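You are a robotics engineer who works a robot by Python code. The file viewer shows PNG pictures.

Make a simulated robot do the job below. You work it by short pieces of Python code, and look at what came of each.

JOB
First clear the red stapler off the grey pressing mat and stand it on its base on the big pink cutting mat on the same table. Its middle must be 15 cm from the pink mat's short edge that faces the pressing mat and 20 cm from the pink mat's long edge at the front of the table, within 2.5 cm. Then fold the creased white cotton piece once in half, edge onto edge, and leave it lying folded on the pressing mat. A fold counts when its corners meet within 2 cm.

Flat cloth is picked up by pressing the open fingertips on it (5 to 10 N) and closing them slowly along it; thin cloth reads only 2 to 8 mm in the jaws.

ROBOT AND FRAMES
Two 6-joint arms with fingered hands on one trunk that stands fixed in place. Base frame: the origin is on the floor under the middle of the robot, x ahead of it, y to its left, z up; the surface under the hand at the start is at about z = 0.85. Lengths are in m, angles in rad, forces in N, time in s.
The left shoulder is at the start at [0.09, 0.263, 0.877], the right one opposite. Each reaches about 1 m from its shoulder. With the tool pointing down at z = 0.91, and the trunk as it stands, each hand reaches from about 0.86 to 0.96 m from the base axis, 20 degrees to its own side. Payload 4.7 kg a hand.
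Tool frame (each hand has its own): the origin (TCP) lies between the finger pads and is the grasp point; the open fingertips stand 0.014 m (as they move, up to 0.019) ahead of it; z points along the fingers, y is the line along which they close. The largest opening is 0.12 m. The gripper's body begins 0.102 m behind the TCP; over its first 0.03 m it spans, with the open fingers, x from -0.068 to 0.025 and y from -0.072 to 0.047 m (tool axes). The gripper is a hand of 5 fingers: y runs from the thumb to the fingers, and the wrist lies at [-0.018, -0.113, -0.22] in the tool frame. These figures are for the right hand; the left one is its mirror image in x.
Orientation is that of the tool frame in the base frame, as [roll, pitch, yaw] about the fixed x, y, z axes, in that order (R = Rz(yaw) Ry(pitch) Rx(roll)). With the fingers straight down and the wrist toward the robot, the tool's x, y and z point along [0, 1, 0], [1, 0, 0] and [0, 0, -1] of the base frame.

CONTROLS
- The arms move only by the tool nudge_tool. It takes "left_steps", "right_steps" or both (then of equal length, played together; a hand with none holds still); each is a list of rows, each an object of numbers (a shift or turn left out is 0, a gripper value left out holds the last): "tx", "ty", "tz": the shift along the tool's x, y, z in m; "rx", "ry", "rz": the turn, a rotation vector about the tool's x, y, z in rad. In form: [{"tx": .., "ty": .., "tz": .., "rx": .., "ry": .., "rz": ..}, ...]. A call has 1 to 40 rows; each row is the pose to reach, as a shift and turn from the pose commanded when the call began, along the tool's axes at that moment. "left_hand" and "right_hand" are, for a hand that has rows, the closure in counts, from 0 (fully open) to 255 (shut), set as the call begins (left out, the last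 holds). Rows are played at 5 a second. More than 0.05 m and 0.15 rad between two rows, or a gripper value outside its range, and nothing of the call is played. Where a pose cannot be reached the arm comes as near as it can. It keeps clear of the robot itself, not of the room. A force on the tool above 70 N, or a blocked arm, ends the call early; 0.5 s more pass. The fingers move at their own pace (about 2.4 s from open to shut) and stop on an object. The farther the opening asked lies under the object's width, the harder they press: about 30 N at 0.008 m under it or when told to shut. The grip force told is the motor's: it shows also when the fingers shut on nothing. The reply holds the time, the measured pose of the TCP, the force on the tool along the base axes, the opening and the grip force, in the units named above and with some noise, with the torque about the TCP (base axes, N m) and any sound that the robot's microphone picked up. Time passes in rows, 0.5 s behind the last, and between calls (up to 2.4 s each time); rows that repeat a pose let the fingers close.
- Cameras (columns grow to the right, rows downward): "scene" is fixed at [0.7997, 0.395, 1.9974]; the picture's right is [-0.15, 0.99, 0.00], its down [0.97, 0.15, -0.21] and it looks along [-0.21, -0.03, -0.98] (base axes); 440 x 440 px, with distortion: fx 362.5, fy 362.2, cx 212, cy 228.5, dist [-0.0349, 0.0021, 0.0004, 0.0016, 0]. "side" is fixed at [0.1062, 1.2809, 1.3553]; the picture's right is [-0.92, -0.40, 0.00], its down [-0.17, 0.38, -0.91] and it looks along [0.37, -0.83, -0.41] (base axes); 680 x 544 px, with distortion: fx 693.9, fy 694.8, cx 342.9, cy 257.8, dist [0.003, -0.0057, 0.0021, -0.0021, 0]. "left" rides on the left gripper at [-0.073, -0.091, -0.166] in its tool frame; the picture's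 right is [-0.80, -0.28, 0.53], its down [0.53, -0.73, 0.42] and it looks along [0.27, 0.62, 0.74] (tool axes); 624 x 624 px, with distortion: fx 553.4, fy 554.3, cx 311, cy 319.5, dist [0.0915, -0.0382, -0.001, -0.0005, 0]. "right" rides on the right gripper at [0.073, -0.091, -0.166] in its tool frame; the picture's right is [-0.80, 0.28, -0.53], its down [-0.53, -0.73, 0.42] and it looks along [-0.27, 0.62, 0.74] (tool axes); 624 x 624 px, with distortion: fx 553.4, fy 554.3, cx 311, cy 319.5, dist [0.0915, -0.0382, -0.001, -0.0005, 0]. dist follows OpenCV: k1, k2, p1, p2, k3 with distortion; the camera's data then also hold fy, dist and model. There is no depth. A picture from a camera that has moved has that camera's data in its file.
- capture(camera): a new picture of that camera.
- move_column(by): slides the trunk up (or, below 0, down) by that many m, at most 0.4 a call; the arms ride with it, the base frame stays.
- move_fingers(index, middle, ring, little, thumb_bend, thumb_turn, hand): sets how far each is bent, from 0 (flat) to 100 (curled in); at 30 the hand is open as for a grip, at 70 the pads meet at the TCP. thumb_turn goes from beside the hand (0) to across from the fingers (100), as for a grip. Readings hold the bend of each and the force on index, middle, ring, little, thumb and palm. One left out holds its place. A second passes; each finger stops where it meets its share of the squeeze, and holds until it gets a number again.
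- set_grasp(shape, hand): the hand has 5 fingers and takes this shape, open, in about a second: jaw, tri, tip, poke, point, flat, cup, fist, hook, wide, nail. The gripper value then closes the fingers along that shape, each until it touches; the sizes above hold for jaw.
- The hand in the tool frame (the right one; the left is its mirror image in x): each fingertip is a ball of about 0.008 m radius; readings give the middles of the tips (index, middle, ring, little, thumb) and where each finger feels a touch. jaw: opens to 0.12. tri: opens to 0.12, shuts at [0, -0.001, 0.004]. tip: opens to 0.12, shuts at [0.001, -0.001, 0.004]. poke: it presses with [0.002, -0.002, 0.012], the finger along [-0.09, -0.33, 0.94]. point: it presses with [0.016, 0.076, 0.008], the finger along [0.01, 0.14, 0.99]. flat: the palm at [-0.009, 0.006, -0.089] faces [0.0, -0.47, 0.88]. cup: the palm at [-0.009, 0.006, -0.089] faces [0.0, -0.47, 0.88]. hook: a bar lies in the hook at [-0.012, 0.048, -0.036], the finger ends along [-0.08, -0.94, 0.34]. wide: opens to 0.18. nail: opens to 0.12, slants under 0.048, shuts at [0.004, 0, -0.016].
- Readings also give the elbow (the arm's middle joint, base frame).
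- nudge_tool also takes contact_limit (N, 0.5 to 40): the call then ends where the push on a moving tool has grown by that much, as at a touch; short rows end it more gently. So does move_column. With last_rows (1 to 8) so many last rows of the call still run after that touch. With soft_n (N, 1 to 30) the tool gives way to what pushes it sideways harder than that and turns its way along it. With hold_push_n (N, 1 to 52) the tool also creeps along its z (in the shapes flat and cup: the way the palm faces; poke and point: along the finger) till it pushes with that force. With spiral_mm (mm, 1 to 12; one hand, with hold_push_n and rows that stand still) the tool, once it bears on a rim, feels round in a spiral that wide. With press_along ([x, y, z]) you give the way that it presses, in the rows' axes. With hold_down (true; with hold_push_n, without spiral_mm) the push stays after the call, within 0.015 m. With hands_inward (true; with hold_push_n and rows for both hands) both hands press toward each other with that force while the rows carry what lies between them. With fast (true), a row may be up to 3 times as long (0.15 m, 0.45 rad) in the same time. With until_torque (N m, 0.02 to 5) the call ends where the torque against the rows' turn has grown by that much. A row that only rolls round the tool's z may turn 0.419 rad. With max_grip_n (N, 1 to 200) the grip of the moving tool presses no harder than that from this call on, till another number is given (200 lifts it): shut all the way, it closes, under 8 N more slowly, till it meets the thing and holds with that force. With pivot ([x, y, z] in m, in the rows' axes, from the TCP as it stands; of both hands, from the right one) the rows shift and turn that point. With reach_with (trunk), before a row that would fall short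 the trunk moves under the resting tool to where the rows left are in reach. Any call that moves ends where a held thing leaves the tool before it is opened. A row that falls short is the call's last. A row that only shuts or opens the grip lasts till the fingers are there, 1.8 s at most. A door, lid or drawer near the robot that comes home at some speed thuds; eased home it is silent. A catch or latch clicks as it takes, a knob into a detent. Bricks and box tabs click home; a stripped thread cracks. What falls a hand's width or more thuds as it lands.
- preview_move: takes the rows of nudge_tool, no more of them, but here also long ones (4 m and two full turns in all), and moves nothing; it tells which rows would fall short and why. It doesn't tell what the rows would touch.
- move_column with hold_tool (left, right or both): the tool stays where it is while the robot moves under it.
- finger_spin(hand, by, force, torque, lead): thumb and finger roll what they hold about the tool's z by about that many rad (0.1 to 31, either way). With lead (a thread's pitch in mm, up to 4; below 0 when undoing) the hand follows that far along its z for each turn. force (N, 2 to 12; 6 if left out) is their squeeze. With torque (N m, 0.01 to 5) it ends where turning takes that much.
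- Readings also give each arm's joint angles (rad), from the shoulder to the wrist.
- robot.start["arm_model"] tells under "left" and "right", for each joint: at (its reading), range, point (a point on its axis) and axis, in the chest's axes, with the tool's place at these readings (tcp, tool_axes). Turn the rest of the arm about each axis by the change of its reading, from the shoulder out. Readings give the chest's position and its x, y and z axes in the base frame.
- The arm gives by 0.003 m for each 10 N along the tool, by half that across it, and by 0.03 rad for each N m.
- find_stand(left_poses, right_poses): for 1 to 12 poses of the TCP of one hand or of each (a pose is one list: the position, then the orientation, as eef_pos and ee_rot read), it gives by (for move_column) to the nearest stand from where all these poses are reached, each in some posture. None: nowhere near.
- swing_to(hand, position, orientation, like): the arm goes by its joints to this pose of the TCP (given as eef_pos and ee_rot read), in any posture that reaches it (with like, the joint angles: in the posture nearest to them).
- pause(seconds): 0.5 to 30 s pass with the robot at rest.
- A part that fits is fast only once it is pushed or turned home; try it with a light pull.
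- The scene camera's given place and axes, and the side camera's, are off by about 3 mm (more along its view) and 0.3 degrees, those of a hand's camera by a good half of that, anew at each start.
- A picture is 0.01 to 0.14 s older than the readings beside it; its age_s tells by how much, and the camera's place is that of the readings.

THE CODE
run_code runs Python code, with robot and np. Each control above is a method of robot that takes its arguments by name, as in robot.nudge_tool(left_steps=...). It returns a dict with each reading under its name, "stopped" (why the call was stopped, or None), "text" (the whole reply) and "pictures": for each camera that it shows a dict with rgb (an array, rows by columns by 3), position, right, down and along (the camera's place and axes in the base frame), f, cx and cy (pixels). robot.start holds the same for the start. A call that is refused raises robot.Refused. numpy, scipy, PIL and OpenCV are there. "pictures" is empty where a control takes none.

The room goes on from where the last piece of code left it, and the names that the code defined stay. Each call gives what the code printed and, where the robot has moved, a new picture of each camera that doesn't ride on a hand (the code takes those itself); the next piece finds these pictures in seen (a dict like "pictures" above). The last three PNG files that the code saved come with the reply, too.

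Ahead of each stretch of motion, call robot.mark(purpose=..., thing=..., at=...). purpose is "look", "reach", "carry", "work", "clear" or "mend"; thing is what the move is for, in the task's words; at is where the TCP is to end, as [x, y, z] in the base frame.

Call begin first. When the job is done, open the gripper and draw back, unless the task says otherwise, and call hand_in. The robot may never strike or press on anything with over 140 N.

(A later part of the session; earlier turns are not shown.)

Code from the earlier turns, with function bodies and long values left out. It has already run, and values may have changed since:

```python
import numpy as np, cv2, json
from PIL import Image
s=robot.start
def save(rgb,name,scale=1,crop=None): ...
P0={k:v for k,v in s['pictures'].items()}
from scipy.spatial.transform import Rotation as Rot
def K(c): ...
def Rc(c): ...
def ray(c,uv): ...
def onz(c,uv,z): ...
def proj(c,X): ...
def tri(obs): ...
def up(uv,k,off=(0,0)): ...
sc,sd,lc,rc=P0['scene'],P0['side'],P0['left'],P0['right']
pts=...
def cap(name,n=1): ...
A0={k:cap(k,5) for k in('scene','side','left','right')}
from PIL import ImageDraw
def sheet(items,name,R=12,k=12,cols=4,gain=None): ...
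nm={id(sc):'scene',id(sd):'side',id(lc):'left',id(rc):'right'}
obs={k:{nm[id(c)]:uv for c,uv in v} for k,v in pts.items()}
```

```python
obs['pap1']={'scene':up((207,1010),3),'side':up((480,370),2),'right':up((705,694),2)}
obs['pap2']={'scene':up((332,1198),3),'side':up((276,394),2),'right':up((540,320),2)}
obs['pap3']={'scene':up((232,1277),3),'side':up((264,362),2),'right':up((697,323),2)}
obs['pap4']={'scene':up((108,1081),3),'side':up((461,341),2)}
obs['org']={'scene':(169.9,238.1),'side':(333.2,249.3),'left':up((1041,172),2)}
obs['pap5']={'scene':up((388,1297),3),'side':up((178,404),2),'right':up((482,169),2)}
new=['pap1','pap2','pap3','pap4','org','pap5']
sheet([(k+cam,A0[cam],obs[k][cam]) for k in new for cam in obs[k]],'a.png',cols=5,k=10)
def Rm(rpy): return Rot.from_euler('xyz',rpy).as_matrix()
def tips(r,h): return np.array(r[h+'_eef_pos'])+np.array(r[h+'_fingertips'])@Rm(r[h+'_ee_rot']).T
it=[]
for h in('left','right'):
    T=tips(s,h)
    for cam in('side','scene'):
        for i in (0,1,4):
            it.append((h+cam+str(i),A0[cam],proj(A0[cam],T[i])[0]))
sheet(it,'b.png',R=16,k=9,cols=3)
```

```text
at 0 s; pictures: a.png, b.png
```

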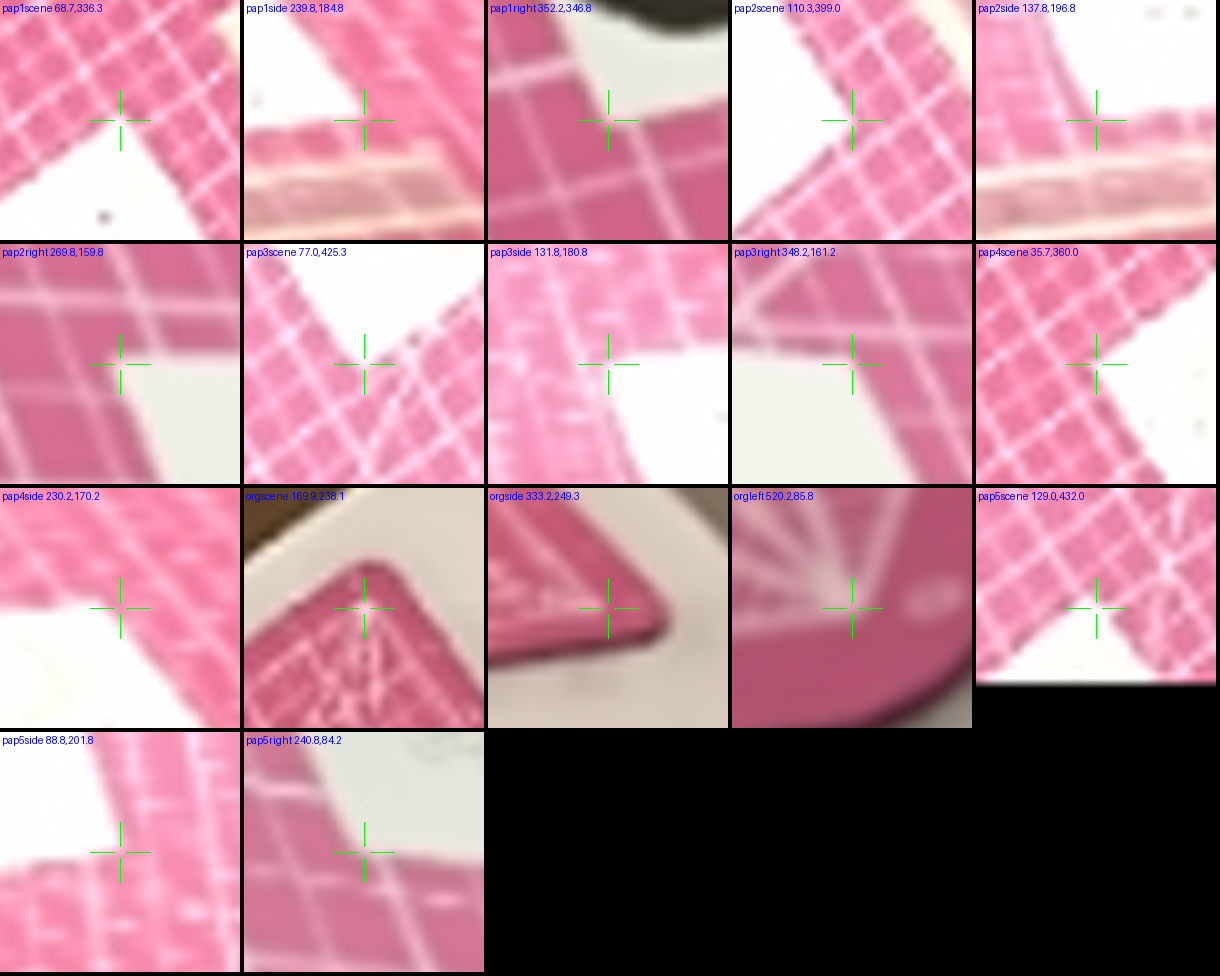

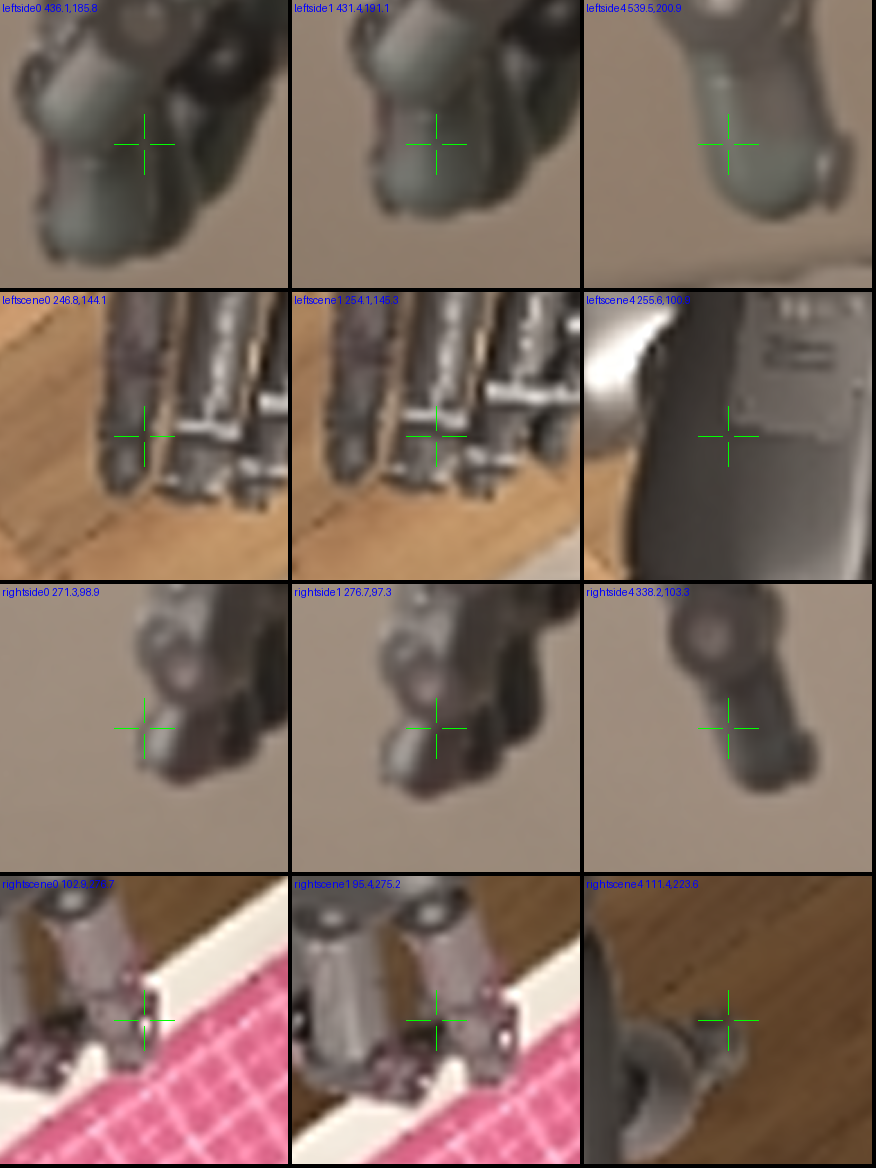

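```python
from scipy.optimize import least_squares
O={
'cl_nearR':{'scene':(259.5,193.3),'side':(374.7,333.5),'left':(334.7,405.0)},
'cl_farR':{'scene':(273.7,258.7),'side':(219.5,326.1)},
'cl_farL':{'scene':(337.3,248.5),'side':(171.2,417.8)},
'cl_nearL':{'scene':(322.0,183.3),'side':(365.0,431.8)},
'table_c':{'scene':(296.7,136.6),'side':(527.6,427.2)},
'ruler':{'scene':(91.9,316.5),'side':(253,195.0),'right':(285.8,371.6)},
'ruler2':{'scene':(147.3,403),'side':(107.5,212.5),'right':(177.8,96.6)},
'pap1':{'scene':(68.7,335.8),'side':(239.8,184.4),'right':(352.3,347.4)},
'pap2':{'scene':(110.3,399),'side':(137.8,196.8),'right':(269,158.7)},
'pap3':{'scene':(76.9,425.3),'side':(130.3,179.7),'right':(348.2,160.2)},
'pap4':{'scene':(35.4,360),'side':(228.2,169.3)},
'org':{'scene':(169.9,238.1),'side':(332.2,249.3),'left':(520.8,86.2)},
'pap5':{'scene':(128.3,431),'side':(89.3,201.7),'right':(240,84.2)},
'mat_farR':{'scene':(241.0,294.3),'side':(183.0,287.6),'left':(259.3,163.5)},
'mat_nearR':{'scene':(220.3,169),'side':(448.8,301.8),'left':(540,384.3)},
}
known=[('side',tips(s,'left')[4],(544.3,202.8),1.2),('side',tips(s,'right')[4],(342.3,105.8),1.2),('scene',tips(s,'right')[4],(110.3,225.6),1.2)]
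cams=['scene','side','left','right']
def adj(c,p):
    c=dict(c);R=Rc(c)@Rot.from_rotvec(p[3:]).as_matrix().T
    c['position']=np.array(c['position'])+p[:3];c['right'],c['down'],c['along']=R;return c
keys=list(O)
X0=np.array([tri([(A0[c],uv) for c,uv in O[k].items()])[0] for k in keys])
flat=['ruler','ruler2','pap1','pap2','pap3','pap4','org','pap5']
flat2=['cl_nearR','cl_farR','cl_farL','cl_nearL','mat_farR','mat_nearR']
def res(x,verbose=False):
    C={c:adj(A0[c],x[6*i:6*i+6]) for i,c in enumerate(cams)};X=x[24:].reshape(-1,3);r=[]
    for k,Xk in zip(keys,X):
        for c,uv in O[k].items():
            e=proj(C[c],Xk)[0]-uv; r+=list(e/(0.5 if c=='scene' else 0.8))
            if verbose: print(k,c,e.round(1),end='; ')
    for c,Xk,uv,sg in known:
        e=proj(C[c],Xk)[0]-uv;r+=list(e/sg)
        if verbose: print('known',e)
    for i,c in enumerate(cams):
        f=1 if i<2 else .55
        r+=list(x[6*i:6*i+3]/(.003*f))+list(x[6*i+3:6*i+6]/(np.radians(.3)*f))
    for F,sg in((flat,.001),(flat2,.0015)):
        z=np.array([X[keys.index(k),2] for k in F]);r+=list((z-z.mean())/sg)
    return np.array(r)
sol=least_squares(res,np.r_[np.zeros(24),X0.ravel()],x_scale=.003)
res(sol.x,True)
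corr={c:sol.x[6*i:6*i+6] for i,c in enumerate(cams)};print(corr,sol.cost)
XP=dict(zip(keys,sol.x[24:].reshape(-1,3)))
for k in keys:print(k,XP[k])
cov=np.linalg.inv(sol.jac.T@sol.jac);print(np.sqrt(np.diag(cov))[24:].reshape(-1,3)[[0,11]])
C0={c:adj(A0[c],corr[c]) for c in cams}
```

```text
cl_nearR scene [0.  0.2]; cl_nearR side [0.  0.3]; cl_nearR left [0.1 0. ]; cl_farR scene [-0.1  0.2]; cl_farR side [0.2 0.5]; cl_farL scene [0.  0.2]; cl_farL side [0.1 0.1]; cl_nearL scene [0.1 0. ]; cl_nearL side [ 0.  -0.1]; table_c scene [-0.1 -0.2]; table_c side [-0.2  0.1]; ruler scene [-0.2 -0.1]; ruler side [-0.2  0.5]; ruler right [-0.  -0.1]; ruler2 scene [ 0.  -0.3]; ruler2 side [-0.8  0.3]; ruler2 right [0.2 0.2]; pap1 scene [ 0.1 -0.1]; pap1 side [ 0.3 -0.1]; pap1 right [ 0.2 -0.3]; pap2 scene [0.3 0.4]; pap2 side [ 0.4 -0.4]; pap2 right [-0.1  0.3]; pap3 scene [-0.1  0.5]; pap3 side [0.9 0.6]; pap3 right [-0.4  0.1]; pap4 scene [-0.  0.]; pap4 side [0.  0.3]; org scene [ 0.1 -0.5]; org side [-0.4 -0.2]; org left [-0.1 -0.2]; pap5 scene [ 0.1 -0.4]; pap5 side [-0.5 -0.3]; pap5 right [ 0.3 -0.2]; mat_farR scene [0.1 0. ]; mat_farR side [ 0.2 -0.5]; mat_farR left [-0.2 -0. ]; mat_nearR scene [-0.  0.]; mat_nearR side [-0.5 -0.8]; mat_nearR left [0.1 0.3]; known [0.1192 0.4134]
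known [ 0.168  -1.1046]
known [-0.7207  0.4087]
{'scene': array([-0.0012,  0.0012,  0.0009,  0.0031,  0.0067,  0.0018]), 'side': array([ 0.0022, -0.0008,  0.0002, -0.002 ,  0.0008,  0.0052]), 'left': array([-0.001 ,  0.0005,  0.0004,  0.0002, -0.0005,  0.0009]), 'right': array([ 0.0007, -0.0012, -0.0001, -0.0014, -0.0003, -0.0015])} 12.677371084594833
cl_nearR [0.4086 0.4976 0.863 ]
cl_farR [0.6162 0.5688 0.8631]
cl_farL [0.5518 0.7661 0.8622]
cl_nearL [0.3404 0.6983 0.8618]
table_c [0.1782 0.5996 0.8494]
ruler [0.8797 0.0376 0.8531]
ruler2 [1.0968 0.2545 0.8532]
pap1 [ 0.9477 -0.0196  0.8526]
pap2 [1.1055 0.1452 0.8529]
pap3 [1.1932 0.062  0.8535]
pap4 [ 1.0341 -0.1043  0.853 ]
org [0.5977 0.2324 0.8522]
pap5 [1.1812 0.214  0.8524]
mat_farR [0.7409 0.483  0.8605]
mat_nearR [0.3435 0.3574 0.8611]
[[0.0012 0.0015 0.0016]
 [0.0016 0.0017 0.0019]]
at 0 s; pictures: none, as the robot has not moved
```

```python
def ortho(c,cen,ex,ey,z,W,H,res_=0.001):
    # image right=ex, down=ey
    ex=np.array(ex,float);ey=np.array(ey,float)
    u,v=np.meshgrid((np.arange(W)-W/2)*res_,(np.arange(H)-H/2)*res_)
    X=np.stack([cen[0]+u*ex[0]+v*ey[0],cen[1]+u*ex[1]+v*ey[1],np.full_like(u,z)],-1).reshape(-1,3)
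    Y=(X-np.array(c['position']))@Rc(c).T
    x=Y[:,0]/Y[:,2];y=Y[:,1]/Y[:,2];r2=x*x+y*y;k1,k2,p1,p2,k3=c['dist']
    g=1+k1*r2+k2*r2*r2
    xd=x*g+2*p1*x*y+p2*(r2+2*x*x);yd=y*g+p1*(r2+2*y*y)+2*p2*x*y
    mx=(xd*c['f']+c['cx']);my=(yd*c['fy']+c['cy']);bad=(Y[:,2]<=0)|(r2>1.2)
    mx[bad]=-10
    return cv2.remap(np.asarray(c['rgb'],np.float32),mx.reshape(H,W).astype(np.float32),my.reshape(H,W).astype(np.float32),cv2.INTER_CUBIC).clip(0,255).astype(np.uint8)
# pink mat edges
def edgefit(c,p0,p1,z,n=40):
    p0=np.array(p0);p1=np.array(p1);d=(p1-p0)/np.linalg.norm(p1-p0);nn=np.array([-d[1],d[0]])
    L=np.linalg.norm(p1-p0);W=int(L/.0005)
    im=ortho(c,(p0+p1)/2,d,nn,z,W,60,.0005).astype(float)
    g=im[...,1];out=[]
    for blk in np.array_split(np.arange(W),n):
        pr=g[:,blk].mean(1)
        if pr.min()<1: continue
        gr=np.abs(np.gradient(cv2.GaussianBlur(pr[:,None],(1,5),1)[:,0]));j=gr.argmax()
        out.append((p0+p1)/2+d*(blk.mean()-W/2)*.0005+nn*(j-30)*.0005)
    out=np.array(out);m=out.mean(0);dd=np.linalg.svd(out-m)[2][0];dd*=np.sign(dd@d)
    e=(out-m)@np.array([-dd[1],dd[0]])
    return m,dd,e.std()
c0=np.array([0.58,0.2324]);a=np.array([.7071,.7071]);b=np.array([.7071,-.7071])
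for cam in('scene','left','side'):
    m1,d1,e1=edgefit(C0[cam],c0+a*.03,c0+a*.35,.852)
    m2,d2,e2=edgefit(C0[cam],c0+b*.03,c0+b*(.25 if cam!='left' else .09),.852)
    t=np.linalg.solve(np.c_[d1,-d2],m2-m1);print(cam,m1+t[0]*d1,d1,d2,e1,e2)
ims=[ortho(C0[k],(0.8,0.23),b,a,.853,600,600,.001) for k in cams]
Image.fromarray(np.vstack([np.hstack(ims[:2]),np.hstack(ims[2:])])).save('a.png')
u=XP['cl_farR']+XP['cl_farL']-XP['cl_nearR']-XP['cl_nearL'];u=u[:2]/np.linalg.norm(u[:2]);v=np.array([-u[1],u[0]]);print(u,np.degrees(np.arctan2(u[1],u[0])))
cc=np.mean([XP[k][:2] for k in flat2[:4]],0);print(cc)
for k in flat2[:4]: print(k,(XP[k][:2]-cc)@u,(XP[k][:2]-cc)@v)
ims=[ortho(C0[k],cc,-v,-u,.862,700,700,.0007) for k in cams[:2]]
Image.fromarray(np.hstack(ims)).save('b.png')
```

```text
scene [0.5784 0.2334] [0.7055 0.7087] [ 0.7088 -0.7054] 0.0002614930581123161 0.000256279919262517
left [0.5805 0.2366] [0.7034 0.7108] [ 0.7165 -0.6976] 0.00016843873195376878 0.0066038352944885826
side [0.5743 0.2369] [0.7041 0.7101] [ 0.7098 -0.7044] 0.00028645132666669626 0.00019503158516196944
[0.9491 0.315 ] 18.361042353940714
[0.4793 0.6327]
cl_nearR -0.10959335185732197 -0.10599906142745019
cl_farR 0.10982820503308866 -0.10376643807464471
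cl_farL 0.11091402932171339 0.10376643807464474
cl_nearL -0.11114888249748005 0.10599906142745022
at 0 s; pictures: a.png, b.png
```

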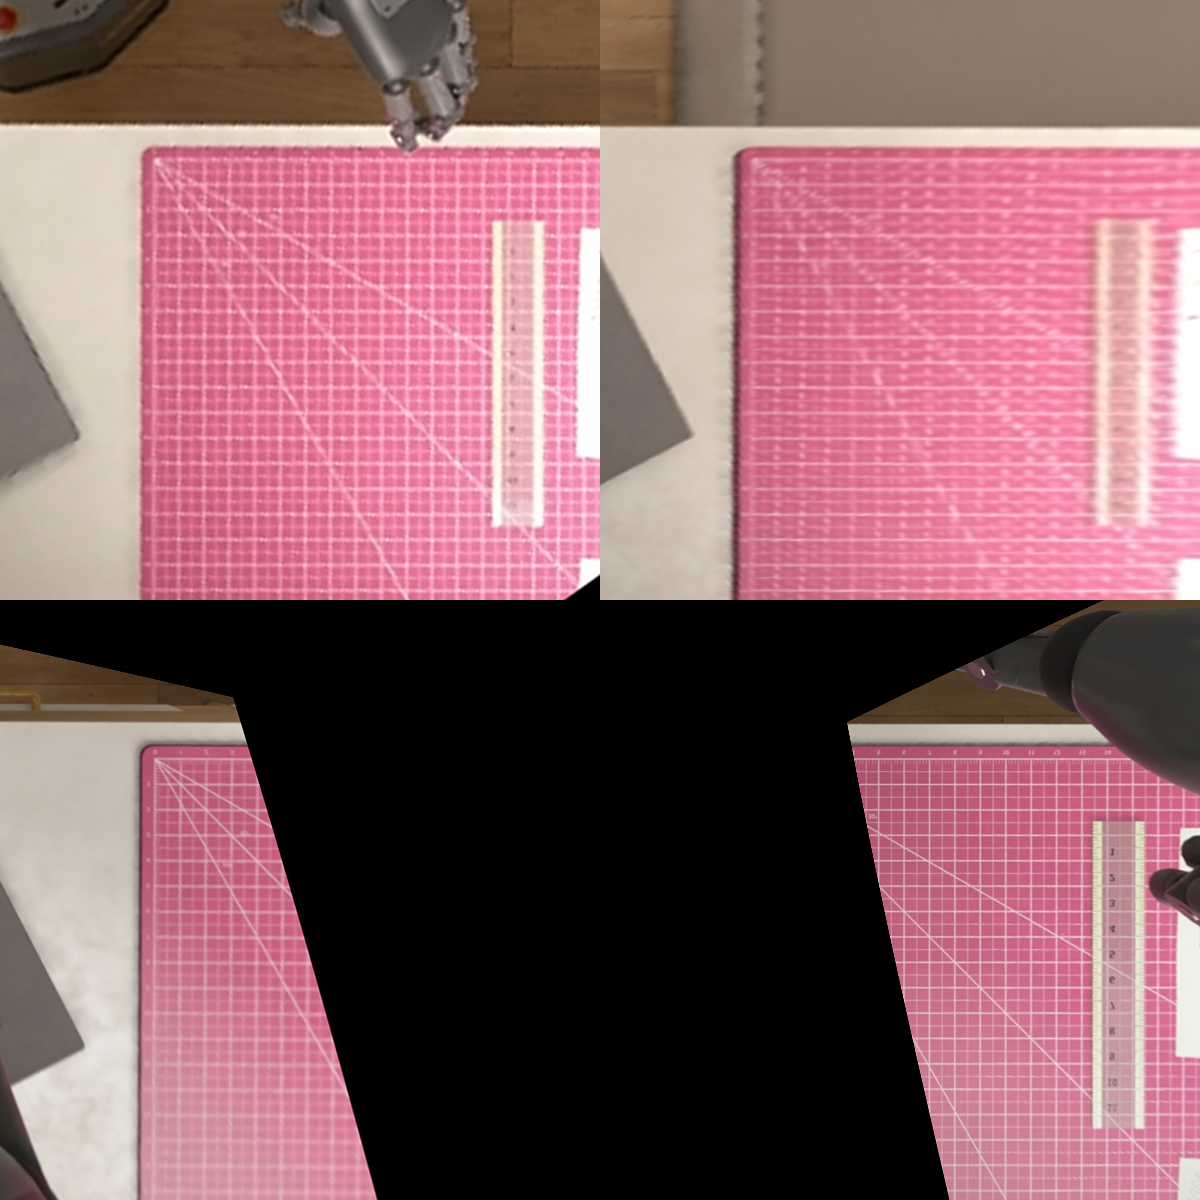

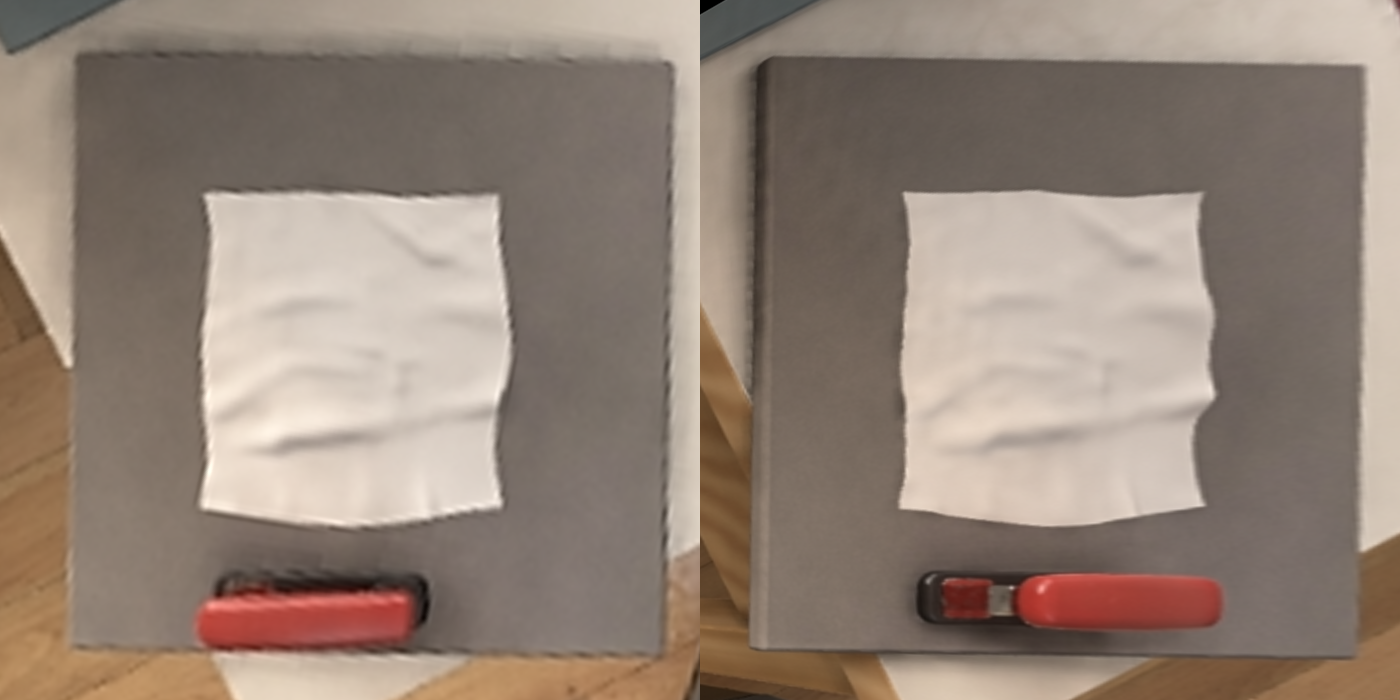

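```python
pa=np.array([.705,.709]);pb=np.array([.709,-.705]);pc=np.array([.579,.2335])
TGT=pc+.15*pb+.20*pa;print('target',TGT)
def uvw(a_,b_,z): return np.r_[cc+a_*u+b_*v,z]
def touv(X): X=np.array(X);return np.array([(X[:2]-cc)@u,(X[:2]-cc)@v,X[2]])
def o2px(c,x,y): return proj(c,uvw((350-y)*.0007,(350-x)*.0007,.862))[0]
for nme,p1,p2 in(('nose',(199,622),(335,602)),('tail top',(412,615),(521,602)),('nose mid',(215,622),(355,602))):
    X,e=tri([(C0['scene'],o2px(C0['scene'],*p1)),(C0['side'],o2px(C0['side'],*p2))]);print(nme,touv(X),e)
AM=s['arm_model'];CP=np.array(s['chest position']);CA=np.array(s['chest axes'])
JI=[0,1,3,4,5,6]
def fk(h,q,dz=0):
    m=AM[h];R=np.eye(3);t=np.zeros(3);P=[]
    for i in range(7):
        p=np.array(m['point'][i]);P.append(R@p+t)
        ax=np.array(m['axis'][i])
        if i==2: continue
        Ri=Rot.from_rotvec(ax/np.linalg.norm(ax)*(q[i]-m['at'][i])).as_matrix()
        t=R@(p-Ri@p)+t;R=R@Ri
    p=R@np.array(m['tcp'])+t;Rt=R@np.array(m['tool_axes']).T
    W=lambda x:CA.T@x+CP+[0,0,dz]
    return W(p),CA.T@Rt,np.array([W(x) for x in P])
for h in('left','right'):
    p,R,Pj=fk(h,s[h+'_joint angles']);print(p,s[h+'_eef_pos'],Rot.from_matrix(R).as_euler('xyz'),Pj[3],s[h+'_elbow'])
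def ik(h,p,R,q0,dz=0):
    rg=np.array(AM[h]['range'])[JI]
    def full(x): q=np.zeros(7);q[JI]=x;return q
    def f(x):
        pp,RR,_=fk(h,full(x),dz);return np.r_[pp-p,.2*Rot.from_matrix(RR@R.T).as_rotvec()]
    so=least_squares(f,np.clip(np.array(q0)[JI],rg[:,0]+1e-4,rg[:,1]-1e-4),bounds=(rg[:,0],rg[:,1]))
    return full(so.x),np.linalg.norm(so.fun)
def Rtool(yaw,tilt=0,roll=0):
    # yaw: heading of tool y (deg); tilt>0: fingers point forward along heading
    return Rot.from_euler('z',yaw,degrees=True).as_matrix()@Rot.from_euler('y',-tilt,degrees=True).as_matrix()@Rot.from_euler('x',roll,degrees=True).as_matrix()@np.array([[0,1,0],[1,0,0],[0,0,-1.]])
ql=s['left_joint angles'];YU=18.4
for nme,p,R in[('stap',uvw(-.173,.015,.885),Rtool(YU)),('stap up',uvw(-.173,.015,.97),Rtool(YU)),('tgt-45',np.r_[TGT,.877],Rtool(-45)),('tgt-20',np.r_[TGT,.877],Rtool(-20)),('tgt0',np.r_[TGT,.877],Rtool(0)),
  ('far',uvw(.1,0,.875),Rtool(YU)),('far-20',uvw(.1,0,.875),Rtool(YU,-20)),('mid',uvw(0,0,.95),Rtool(YU,20)),('near',uvw(-.11,0,.88),Rtool(YU,0)),('near30',uvw(-.11,0,.88),Rtool(YU,30)),('near45',uvw(-.11,0,.88),Rtool(YU,45))]:
    q,e=ik('left',p,R,ql);print(nme,q.round(2),round(e,4),fk('left',q)[2][[3,5]].round(3).tolist())
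def pose(p,R): return list(map(float,p))+list(map(float,Rot.from_matrix(R).as_euler('xyz')))
for nme,p in(('nearR',uvw(-.1,-.095,.875)),('farR',uvw(.1,-.095,.875))):
  for yaw in(18,60,108):
    print(nme,yaw,robot.find_stand(right_poses=[pose(p,Rtool(yaw))])['text'])
```

```text
target [0.8263 0.2696]
nose [-0.1725  0.0862  0.9134] [0.001, 0.001]
tail top [-0.173  -0.053   0.9002] [0.0013, 0.0013]
nose mid [-0.1723  0.0751  0.9144] [0.0011, 0.0011]
[0.2755 0.4272 1.0695] [0.2801, 0.43, 1.0658] [ 3.1404 -0.0017  1.5709] [-0.0021  0.6318  1.0764] [-0.0005, 0.6321, 1.0734]
[0.6966 0.1037 1.0926] [0.702, 0.106, 1.0896] [ 3.1386 -0.002   1.5721] [ 0.4376 -0.0739  1.0655] [0.4382, -0.0752, 1.0645]
stap [ 0.63  1.92  0.    2.13 -1.44  1.94 -2.22] 0.1123 [[0.096, 0.663, 1.031], [0.338, 0.474, 1.147]]
stap up [ 0.82  1.97  0.    1.9  -1.35  2.01 -2.42] 0.0835 [[0.077, 0.656, 1.048], [0.3, 0.518, 1.244]]
tgt-45 [ 1.22  0.59  0.    1.4  -2.23  1.78 -3.  ] 0.0998 [[0.486, 0.412, 0.811], [0.673, 0.357, 1.074]]
tgt-20 [ 1.3   0.52  0.    1.28 -2.49  1.84 -3.  ] 0.035 [[0.5, 0.377, 0.832], [0.699, 0.327, 1.087]]
tgt0 [ 1.35  0.45  0.    1.21 -2.76  1.9  -2.93] 0.0 [[0.51, 0.342, 0.846], [0.713, 0.287, 1.097]]
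far [ 0.68  1.52  0.    1.58 -1.87  1.64 -2.7 ] 0.0 [[0.2, 0.677, 0.899], [0.461, 0.645, 1.095]]
far-20 [ 0.92  1.33  0.    1.32 -2.    2.01 -2.87] 0.0201 [[0.281, 0.646, 0.881], [0.513, 0.677, 1.11]]
mid [ 0.53  1.92  0.    1.85 -1.7   1.43 -2.42] 0.0596 [[0.097, 0.663, 1.029], [0.376, 0.56, 1.165]]
near [ 0.5   1.92  0.    1.98 -1.49  1.74 -2.36] 0.0818 [[0.098, 0.664, 1.028], [0.374, 0.525, 1.136]]
near30 [ 0.5   1.93  0.    2.51 -2.02  1.8  -1.75] 0.1227 [[0.097, 0.663, 1.029], [0.294, 0.402, 1.046]]
near45 [ 0.41  1.95  0.    2.51 -2.2   1.75 -1.66] 0.1407 [[0.094, 0.661, 1.035], [0.302, 0.407, 1.029]]
nearR 18 by: None
nearR 60 by: None
nearR 108 by: None
farR 18 by: None
farR 60 by: None
farR 108 by: None
at 0 s; pictures: scene, side
```

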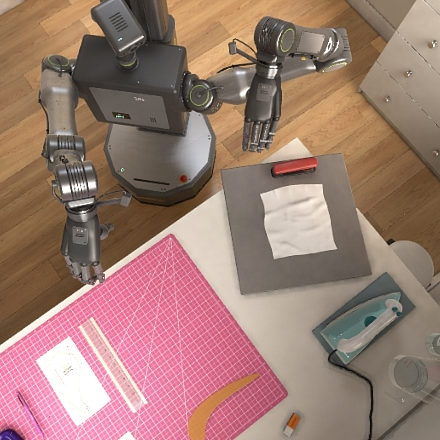

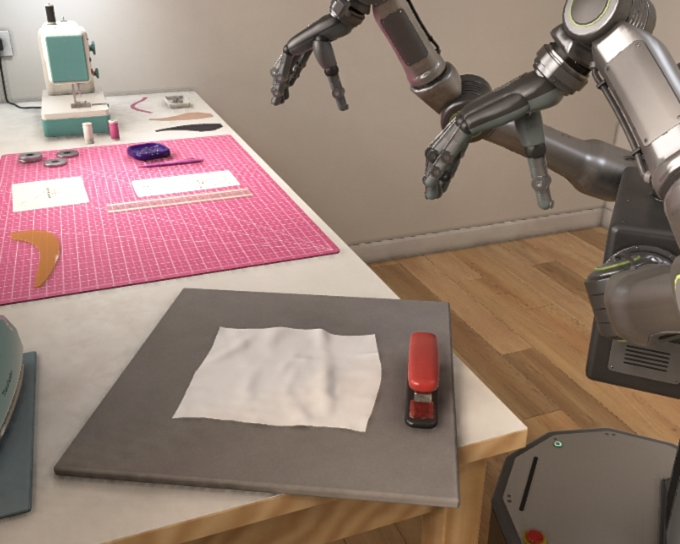

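```python
import time
def rod(ax,a):
    x,y,z=ax;Kx=np.array([[0,-z,y],[z,0,-x],[-y,x,0]]);return np.eye(3)+np.sin(a)*Kx+(1-np.cos(a))*Kx@Kx
MM={h:dict(p=np.array(AM[h]['point']),a=np.array([np.array(x)/max(np.linalg.norm(x),1e-9) for x in AM[h]['axis']]),at=np.array(AM[h]['at']),tcp=np.array(AM[h]['tcp']),T=Rot.from_matrix(np.array(AM[h]['tool_axes']).T).as_matrix(),rg=np.array(AM[h]['range'])) for h in AM}
def fkj(h,q,dz=0):
    m=MM[h];R=np.eye(3);t=np.zeros(3);P=np.zeros((7,3));Ax=np.zeros((7,3))
    for i in range(7):
        p=m['p'][i];P[i]=R@p+t;Ax[i]=R@m['a'][i]
        if i==2: continue
        Ri=rod(m['a'][i],q[i]-m['at'][i]);t=R@(p-Ri@p)+t;R=R@Ri
    p=R@m['tcp']+t;o=CP+[0.003,0.002,dz-.003]
    P=P@CA+o;Ax=Ax@CA;p=p@CA+o
    J=np.vstack([np.cross(Ax[JI],p-P[JI]).T,.2*Ax[JI].T])
    return p,CA.T@R@m['T'],P,J
def ik(h,p,R,q0,dz=0,it=60):
    q=np.array(q0,float);rg=MM[h]['rg']
    for k in range(it):
        pp,RR,P,J=fkj(h,q,dz);e=np.r_[p-pp,.2*cv2.Rodrigues(R@RR.T)[0][:,0]]
        if np.linalg.norm(e)<1e-4:break
        dq=J.T@np.linalg.solve(J@J.T+1e-4*np.eye(6),e);n=np.abs(dq).max()
        q[JI]+=dq*min(1,.4/n);q=np.clip(q,rg[:,0],rg[:,1])
    return q,np.linalg.norm(e),P,np.linalg.svd(J)[1][-1]
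rng=np.random.default_rng(0)
def allik(h,p,R,dz,n=25):
    out=[];rg=MM[h]['rg']
    for k in range(n):
        q,e,P,sv=ik(h,p,R,rng.uniform(rg[:,0],rg[:,1]),dz,50)
        if e<1e-3 and not any(np.abs(q-o[0]).max()<.1 for o in out): out.append((q,P,sv))
    return out
t0=time.time()
tests=[('start',np.array(s['left_eef_pos']),Rtool(0)),('stap',uvw(-.173,.015,.885),Rtool(YU)),('tgt0',np.r_[TGT,.877],Rtool(0)),('tgt18',np.r_[TGT,.877],Rtool(18)),('far',uvw(.1,0,.875),Rtool(YU)),('near',uvw(-.11,0,.88),Rtool(YU,0)),('near35',uvw(-.11,0,.88),Rtool(YU,35))]
for dz in(0,.15,.3,.45,.58):
    print('dz',dz)
    for nme,p,R in tests:
        for q,P,sv in allik('left',p,R,dz,14): print('  ',nme,q[JI].round(2),'elb',P[3].round(2),round(sv,3))
print(time.time()-t0)
```

```text
dz 0
   start [ 1.12  2.14  2.05 -0.91  1.74 -2.43] elb [0.   0.64 1.07] 0.03
   start [ 1.12  2.14  2.05  2.23 -1.74  0.71] elb [0.   0.64 1.07] 0.03
   tgt0 [ 1.36  0.45  1.22  0.38 -1.92  0.21] elb [0.51 0.34 0.84] 0.105
   tgt18 [ 1.37  0.39  1.22  0.14 -1.99  0.42] elb [0.52 0.32 0.84] 0.108
   far [ 0.67  1.53  1.59  1.29 -1.64  0.45] elb [0.2  0.68 0.9 ] 0.05
   far [-0.24  2.31  1.53 -1.01  0.74 -2.82] elb [0.14 0.59 1.14] 0.04
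   far [-0.24  2.31  1.53  2.13 -0.75  0.32] elb [0.14 0.59 1.14] 0.04
dz 0.15
   tgt0 [ 1.08  0.38  1.38 -2.82  1.79 -2.92] elb [0.48 0.35 0.87] 0.122
   tgt0 [ 1.08  0.38  1.38  0.32 -1.79  0.22] elb [0.48 0.35 0.87] 0.122
   tgt18 [ 1.1   0.32  1.38  0.08 -1.87  0.44] elb [0.49 0.32 0.87] 0.121
   far [ 0.27  1.53  1.73  1.24 -1.29  0.57] elb [0.15 0.69 1.01] 0.051
   far [-0.55  2.31  1.68 -1.24  0.37 -2.57] elb [0.18 0.6  1.26] 0.025
   far [ 0.27  1.53  1.73 -1.9   1.29 -2.57] elb [0.15 0.69 1.01] 0.051
   far [-0.55  2.31  1.68  1.9  -0.37  0.57] elb [0.18 0.6  1.26] 0.025
dz 0.3
   tgt0 [ 0.87  0.3   1.37  0.23 -1.57  0.18] elb [0.44 0.34 0.93] 0.119
   tgt18 [ 0.88  0.23  1.37 -0.01 -1.64  0.44] elb [0.44 0.31 0.93] 0.122
   far [ 0.13  1.28  1.73 -2.16  1.18 -2.59] elb [0.14 0.68 1.05] 0.081
   far [ 0.13  1.28  1.73  0.98 -1.18  0.55] elb [0.14 0.68 1.05] 0.081
   far [-1.07  2.54  1.65 -0.86 -0.16 -2.76] elb [0.3  0.56 1.37] 0.013
dz 0.45
   stap [-0.8   1.44  2.23  0.27 -0.7   1.37] elb [-0.05  0.68  1.29] 0.047
   tgt0 [ 0.73  0.22  1.18  0.17 -1.25  0.13] elb [0.39 0.32 1.03] 0.107
   tgt18 [ 0.74  0.16  1.18 -0.08 -1.31  0.47] elb [0.4  0.3  1.02] 0.117
   far [ 0.08  1.    1.57  0.76 -1.05  0.4 ] elb [0.13 0.63 1.09] 0.084
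   far [ 0.09  1.    1.57 -2.38  1.05 -2.74] elb [0.13 0.63 1.09] 0.084
   near [-0.54  1.29  2.14 -2.61  0.84 -2.12] elb [-0.03  0.67  1.21] 0.071
   near [-0.54  1.29  2.14  0.53 -0.84  1.02] elb [-0.03  0.67  1.21] 0.071
   near35 [-0.7   0.93  2.1  -0.71 -0.52  1.67] elb [-0.14  0.59  1.12] 0.046
   near35 [-0.7   0.93  2.1   2.43  0.52 -1.47] elb [-0.14  0.59  1.12] 0.046
dz 0.58
   stap [-0.59  0.92  1.97 -2.74  0.72 -2.43] elb [-0.11  0.59  1.23] 0.075
   stap [-0.59  0.92  1.97  0.4  -0.72  0.71] elb [-0.11  0.59  1.23] 0.075
   tgt0 [ 0.72  0.17  0.82  0.15 -0.87  0.09] elb [0.39 0.3  1.15] 0.077
   tgt18 [ 0.73  0.12  0.82 -0.15 -0.94  0.53] elb [0.39 0.28 1.15] 0.087
   far [ 0.11  0.79  1.3  -2.48  0.84 -2.93] elb [0.15 0.57 1.15] 0.07
   far [ 0.11  0.79  1.3   0.66 -0.84  0.21] elb [0.15 0.57 1.15] 0.07
   near [-0.42  0.87  1.87 -2.67  0.8  -2.54] elb [-0.05  0.59  1.19] 0.077
   near [-0.42  0.87  1.87  0.47 -0.8   0.61] elb [-0.05  0.59  1.19] 0.077
   near35 [-0.56  0.63  1.75 -1.22 -0.25  1.94] elb [-0.13  0.51  1.15] 0.02
   near35 [-0.56  0.63  1.75  1.92  0.25 -1.2 ] elb [-0.13  0.51  1.15] 0.02
11.238174438476562
at 0 s; pictures: none, as the robot has not moved
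```

```python
import datetime;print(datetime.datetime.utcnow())
qB=np.array([-.59,.92,0,1.97,.4,-.72,.71])
SG=uvw(-.173,.010,.885)
tests=[('pre',SG+[0,0,.12],Rtool(YU)),('pre2',SG+[0,0,.08],Rtool(YU)),('stap',SG,Rtool(YU)),('mid',np.array([.55,.43,.98]),Rtool(-10)),('tgt-45 up',np.r_[TGT,.98],Rtool(-45)),('tgt-45',np.r_[TGT,.877],Rtool(-45)),('tgt18',np.r_[TGT,.877],Rtool(18)),('far',uvw(.1,0,.875),Rtool(YU)),('mid20',uvw(0,0,.96),Rtool(YU,20)),('near',uvw(-.11,0,.88),Rtool(YU,0)),('near20',uvw(-.11,0,.88),Rtool(YU,20)),('near35',uvw(-.11,0,.88),Rtool(YU,35)),('near35up',uvw(-.13,0,.96),Rtool(YU,35))]
for dz in(.4,.5,.55):
    print('dz',dz)
    for nme,p,R in tests:
        q,e,P,sv=ik('left',p,R,qB,dz);print('  ',nme,q[JI].round(2),round(e,4),'elb',P[3].round(2),round(sv,3))
print(robot.find_stand(left_poses=[pose(p,R) for n_,p,R in tests])['text'])
dz=.54
q1,e,P,sv=ik('left',SG+[0,0,.10],Rtool(YU),qB,dz)
for t in np.linspace(0,1,11):
    q=np.array(ql)*(1-t)+q1*t;p,R,P,J=fkj('left',q,dz);print(round(t,1),p.round(2),R[:,2].round(2),P[3].round(2),P[5].round(2))
```

```text
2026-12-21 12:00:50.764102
dz 0.4
   pre [-0.68  1.89  2.51  0.53 -0.89  1.61] 0.1156 elb [0.17 0.64 1.44] 0.018
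   pre2 [-1.01  2.08  2.49 -0.17 -0.72  2.31] 0.1292 elb [0.07 0.68 1.37] 0.004
   stap [-1.14  2.    2.31 -0.3  -0.71  2.35] 0.0161 elb [0.05 0.68 1.36] 0.008
   mid [ 0.26  0.98  2.17  0.94 -1.51  0.41] 0.0 elb [0.19 0.62 1.05] 0.077
   tgt-45 up [ 0.96  0.42  1.09  0.81 -1.52 -0.6 ] 0.0 elb [0.46 0.38 1.08] 0.09
   tgt-45 [ 0.87  0.36  0.97  0.78 -1.35 -0.73] 0.0 elb [0.44 0.37 1.04] 0.079
   tgt18 [ 0.78  0.18  1.26 -0.06 -1.43  0.45] 0.0001 elb [0.41 0.3  0.99] 0.12
   far [ 0.09  1.09  1.64  0.83 -1.1   0.46] 0.0 elb [0.13 0.65 1.07] 0.086
   mid20 [-0.55  1.62  2.14  0.11 -0.69  1.65] 0.0 elb [0.03 0.7  1.29] 0.032
   near [-0.65  1.57  2.21  0.48 -0.73  1.34] 0.0 elb [0.01 0.69 1.27] 0.038
   near20 [-0.75  1.35  2.26 -0.21 -0.73  1.64] 0.0 elb [-0.06  0.67  1.21] 0.049
   near35 [-0.76  1.11  2.22 -0.68 -0.66  1.78] 0.0 elb [-0.12  0.63  1.13] 0.052
   near35up [-1.05  1.59  2.39 -0.81 -1.03  2.26] 0.0001 elb [-0.03  0.68  1.31] 0.031
dz 0.5
   pre [-1.1   2.    2.34 -0.26 -0.67  2.31] 0.0493 elb [0.05 0.69 1.45] 0.011
   pre2 [-0.92  1.68  2.28  0.08 -0.67  1.75] 0.0 elb [0.01 0.69 1.42] 0.022
   stap [-0.68  1.17  2.15  0.37 -0.76  1.02] 0.0 elb [-0.09  0.65  1.24] 0.077
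   mid [ 0.14  0.79  2.07  0.76 -1.41  0.24] 0.0 elb [0.16 0.57 1.07] 0.089
   tgt-45 up [ 0.87  0.36  0.97  0.78 -1.36 -0.72] 0.0 elb [0.44 0.37 1.14] 0.08
   tgt-45 [ 0.86  0.32  0.71  0.81 -1.14 -0.91] 0.0 elb [0.43 0.35 1.13] 0.055
   tgt18 [ 0.72  0.14  1.07 -0.11 -1.18  0.48] 0.0 elb [0.39 0.29 1.07] 0.11
   far [ 0.09  0.91  1.49  0.71 -0.98  0.34] 0.0 elb [0.14 0.61 1.11] 0.08
   mid20 [-0.39  1.15  2.01  0.21 -0.69  1.09] 0.0 elb [-0.01  0.66  1.2 ] 0.074
   near [-0.48  1.1   2.05  0.51 -0.86  0.83] 0.0 elb [-0.05  0.64  1.19] 0.081
   near20 [-0.61  0.95  2.06 -0.09 -0.57  1.15] 0.0 elb [-0.11  0.6   1.16] 0.068
   near35 [-0.64  0.8   1.98 -0.8  -0.4   1.66] 0.0001 elb [-0.14  0.56  1.12] 0.036
   near35up [-0.78  1.02  2.2  -0.74 -0.61  1.77] 0.0 elb [-0.15  0.61  1.21] 0.049
dz 0.55
   pre [-0.86  1.57  2.27  0.18 -0.69  1.57] 0.0001 elb [-0.02  0.69  1.44] 0.033
   pre2 [-0.73  1.31  2.21  0.34 -0.74  1.19] 0.0 elb [-0.07  0.67  1.34] 0.062
   stap [-0.61  0.99  2.05  0.39 -0.75  0.81] 0.0 elb [-0.1   0.61  1.22] 0.08
   mid [ 0.09  0.71  2.    0.69 -1.34  0.14] 0.0 elb [0.14 0.54 1.09] 0.093
   tgt-45 up [ 0.85  0.34  0.87  0.78 -1.26 -0.8 ] 0.0 elb [0.43 0.36 1.18] 0.071
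   tgt-45 [ 0.91  0.29  0.44  0.88 -0.98 -1.08] 0.0001 elb [0.45 0.33 1.2 ] 0.027
   tgt18 [ 0.72  0.13  0.93 -0.13 -1.04  0.51] 0.0001 elb [0.39 0.29 1.11] 0.099
   far [ 0.09  0.83  1.38  0.67 -0.9   0.26] 0.0 elb [0.14 0.58 1.13] 0.074
   mid20 [-0.35  1.    1.92  0.19 -0.64  0.94] 0.0 elb [-0.02  0.63  1.19] 0.073
   near [-0.44  0.95  1.94  0.48 -0.83  0.68] 0.0001 elb [-0.05  0.61  1.18] 0.079
   near20 [-0.56  0.81  1.93 -0.09 -0.48  1.01] 0.0 elb [-0.11  0.57  1.16] 0.062
   near35 [-0.59  0.69  1.84 -1.01 -0.3   1.77] 0.0001 elb [-0.13  0.52  1.13] 0.025
   near35up [-0.72  0.86  2.08 -0.8  -0.48  1.7 ] 0.0 elb [-0.16  0.57  1.21] 0.041
Traceback (most recent call last):
  File "code10", line 10, in <module>
    print(robot.find_stand(left_poses=[pose(p,R) for n_,p,R in tests])['text'])
          ~~~~~~~~~~~~~~~~^^^^^^^^^^^^^^^^^^^^^^^^^^^^^^^^^^^^^^^^^^^^
Refused: left_poses must be a list of 1 to 12 entries
at 0 s; pictures: none, as the robot has not moved
```

```python
print(robot.find_stand(left_poses=[pose(p,R) for n_,p,R in tests[1:]])['text'])
dz=.53
q1,e,P,sv=ik('left',SG+[0,0,.085],Rtool(YU),qB,dz);print(q1,e,sv)
for t in np.linspace(0,1,11):
    q=np.array(ql)*(1-t)+q1*t;p,R,P,J=fkj('left',q,dz);print(round(t,1),p.round(2),R[:,2].round(2),P[3].round(2),P[5].round(2))
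print('drawers',onz(C0['scene'],(360,91),0),onz(C0['scene'],(439,173),0),onz(C0['scene'],(345,0),0))
print('cam',s['pictures']['scene']['position'])
```

```text
by: None
[-0.7978  1.4563  0.      2.2501  0.2652 -0.7125  1.389 ] 5.480242251135641e-06 0.04499393881923475
0.0 [0.28 0.43 1.6 ] [ 0.  0. -1.] [0.   0.63 1.6 ] [0.16 0.45 1.82]
0.1 [0.33 0.36 1.57] [-0.1  -0.43 -0.89] [0.04 0.64 1.6 ] [0.24 0.46 1.78]
0.2 [0.38 0.31 1.55] [-0.13 -0.8  -0.58] [0.07 0.65 1.59] [0.31 0.47 1.73]
0.3 [0.44 0.28 1.54] [ 0.01 -0.99 -0.16] [0.1  0.66 1.56] [0.36 0.49 1.66]
0.4 [0.5  0.29 1.52] [ 0.34 -0.92  0.19] [0.11 0.67 1.53] [0.39 0.51 1.58]
0.5 [0.55 0.33 1.47] [ 0.72 -0.64  0.29] [0.11 0.68 1.5 ] [0.4  0.52 1.51]
0.6 [0.58 0.39 1.38] [ 0.96 -0.25  0.09] [0.1  0.69 1.46] [0.39 0.54 1.43]
0.7 [0.58 0.46 1.27] [ 0.95  0.08 -0.3 ] [0.08 0.7  1.43] [0.36 0.55 1.35]
0.8 [0.53 0.51 1.15] [ 0.69  0.23 -0.69] [0.05 0.7  1.4 ] [0.32 0.56 1.29]
0.9 [0.43 0.56 1.05] [ 0.31  0.18 -0.93] [0.   0.69 1.38] [0.27 0.57 1.23]
1.0 [0.31 0.59 0.97] [-0.  0. -1.] [-0.04  0.68  1.38] [0.2  0.57 1.19]
drawers [-0.6537  1.1106  0.    ] [-0.1843  1.6132  0.    ] [-1.3336  0.9716  0.    ]
cam [0.7997 0.395  1.9974]
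at 0 s; pictures: scene, side
```

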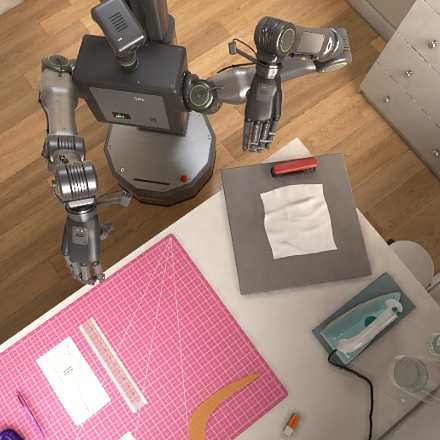

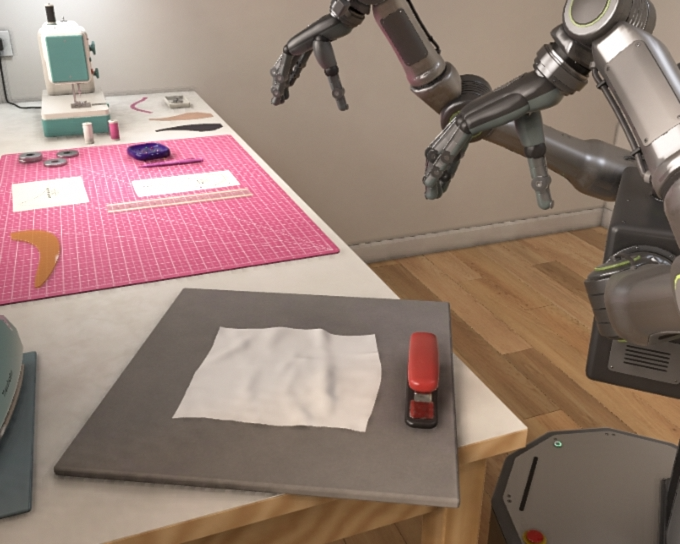

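```python
for n_,p,R in tests:
    print(n_,robot.find_stand(left_poses=[pose(p,R)])['text'])
T=dict((n_,pose(p,R)) for n_,p,R in tests)
print(robot.find_stand(left_poses=[T[k] for k in('pre2','stap','tgt18','far','mid20','near','near20')])['text'])
for nme,p in(('nearR',uvw(-.1,-.095,.875)),('farR',uvw(.1,-.095,.875))):
  for yaw in(40,70):
    for tilt in (20,40):
      print(nme,yaw,tilt,robot.find_stand(right_poses=[pose(p,Rtool(yaw,tilt))])['text'])
```

```text
pre by: -0.2
pre2 by: -0.2
stap by: 0.5
mid by: 0.1
tgt-45 up by: 0.3
tgt-45 by: 0.2
tgt18 by: 0.2
far by: 0.0
mid20 by: -0.2
near by: 0.4
near20 by: -0.3
near35 by: 0.3
near35up by: -0.3
by: 0.5
nearR 40 20 by: None
nearR 40 40 by: None
nearR 70 20 by: None
nearR 70 40 by: None
farR 40 20 by: None
farR 40 40 by: None
farR 70 20 by: None
farR 70 40 by: None
at 0 s; pictures: scene, side
```

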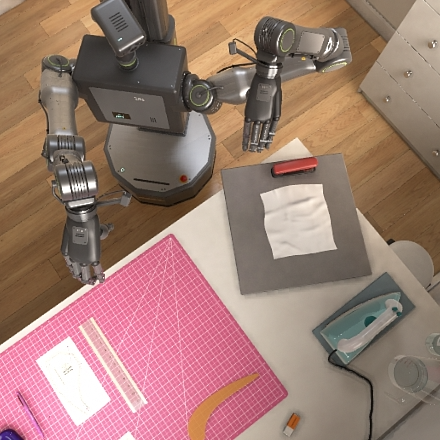

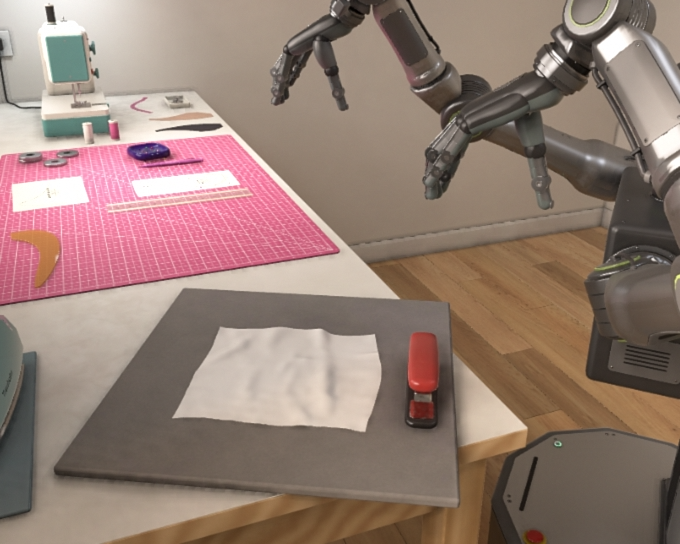

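```python
SG=uvw(-.173,.012,.888)
PRE=SG+[0,0,.085]
robot.mark(purpose='reach',thing='red stapler',at=[float(x) for x in SG])
r=robot.move_column(by=0.4);print(r['stopped'],r['chest position'])
r=robot.move_column(by=0.13);print(r['stopped'],r['chest position'])
q1,e,P,sv=ik('left',PRE,Rtool(YU),qB,.53)
pp=pose(PRE,Rtool(YU))
try:
    r=robot.swing_to(hand='left',position=pp[:3],orientation=pp[3:],like=[float(x) for x in q1])
except robot.Refused as ex: print('refused',ex)
print(r['text'])
```

```text
None [0.0038, 0.0024, 1.2647]
None [0.0041, 0.0043, 1.395]
t: 18.3
left_eef_pos: [0.3114, 0.5887, 0.9731]
left_ee_rot: [3.138, 0.0, 1.887]
left_ft_force: [-0.6, 0.2, 0.3]
left_wrist_torque: [0.01, 0.03, 0.0]
left_opening: 0.1194
left_finger_force: 0.0
left_shape: jaw
left_bend: [30.0, 30.0, 30.0, 30.0, 30.0, 97.0]
left_finger forces: [0.0, 0.0, 0.1, 0.0, 0.0, 0.0]
left_fingertips: [[-0.007, 0.0681, 0.004], [0.0135, 0.0682, 0.005], [0.0332, 0.0694, 0.0007], [0.0514, 0.0665, -0.0214], [0.0002, -0.0686, 0.0034]]
left_joint angles: [-0.822, 1.485, 0.0, 2.253, 0.223, -0.695, 1.445]
left_elbow: [-0.0414, 0.6813, 1.3941]
right_eef_pos: [0.7028, 0.1058, 1.6187]
right_ee_rot: [-3.139, 0.002, 1.571]
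right_ft_force: [-0.7, -0.4, 0.6]
right_wrist_torque: [0.0, 0.0, -0.01]
right_opening: 0.1196
right_finger_force: 0.0
right_shape: jaw
right_bend: [30.0, 30.0, 30.0, 30.0, 30.0, 97.0]
right_finger forces: [0.1, 0.0, 0.0, 0.1, 0.0, 0.0]
right_fingertips: [[0.0067, 0.0686, 0.0045], [-0.0132, 0.0678, 0.0051], [-0.0321, 0.0696, 0.0007], [-0.0507, 0.0674, -0.0222], [-0.0001, -0.0687, 0.0029]]
right_joint angles: [2.039, 0.003, 0.0, 0.71, 0.19, -2.014, 0.562]
right_elbow: [0.4421, -0.0743, 1.5924]
trunk travel left (down, up): [-0.872, 0.068]
chest position: [0.0037, 0.0047, 1.3952]
chest axes: [[1.0, 0.0, -0.0029], [0.0, 1.0, -0.0031], [0.0029, 0.0031, 1.0]]
at 18 s; pictures: scene, side
```

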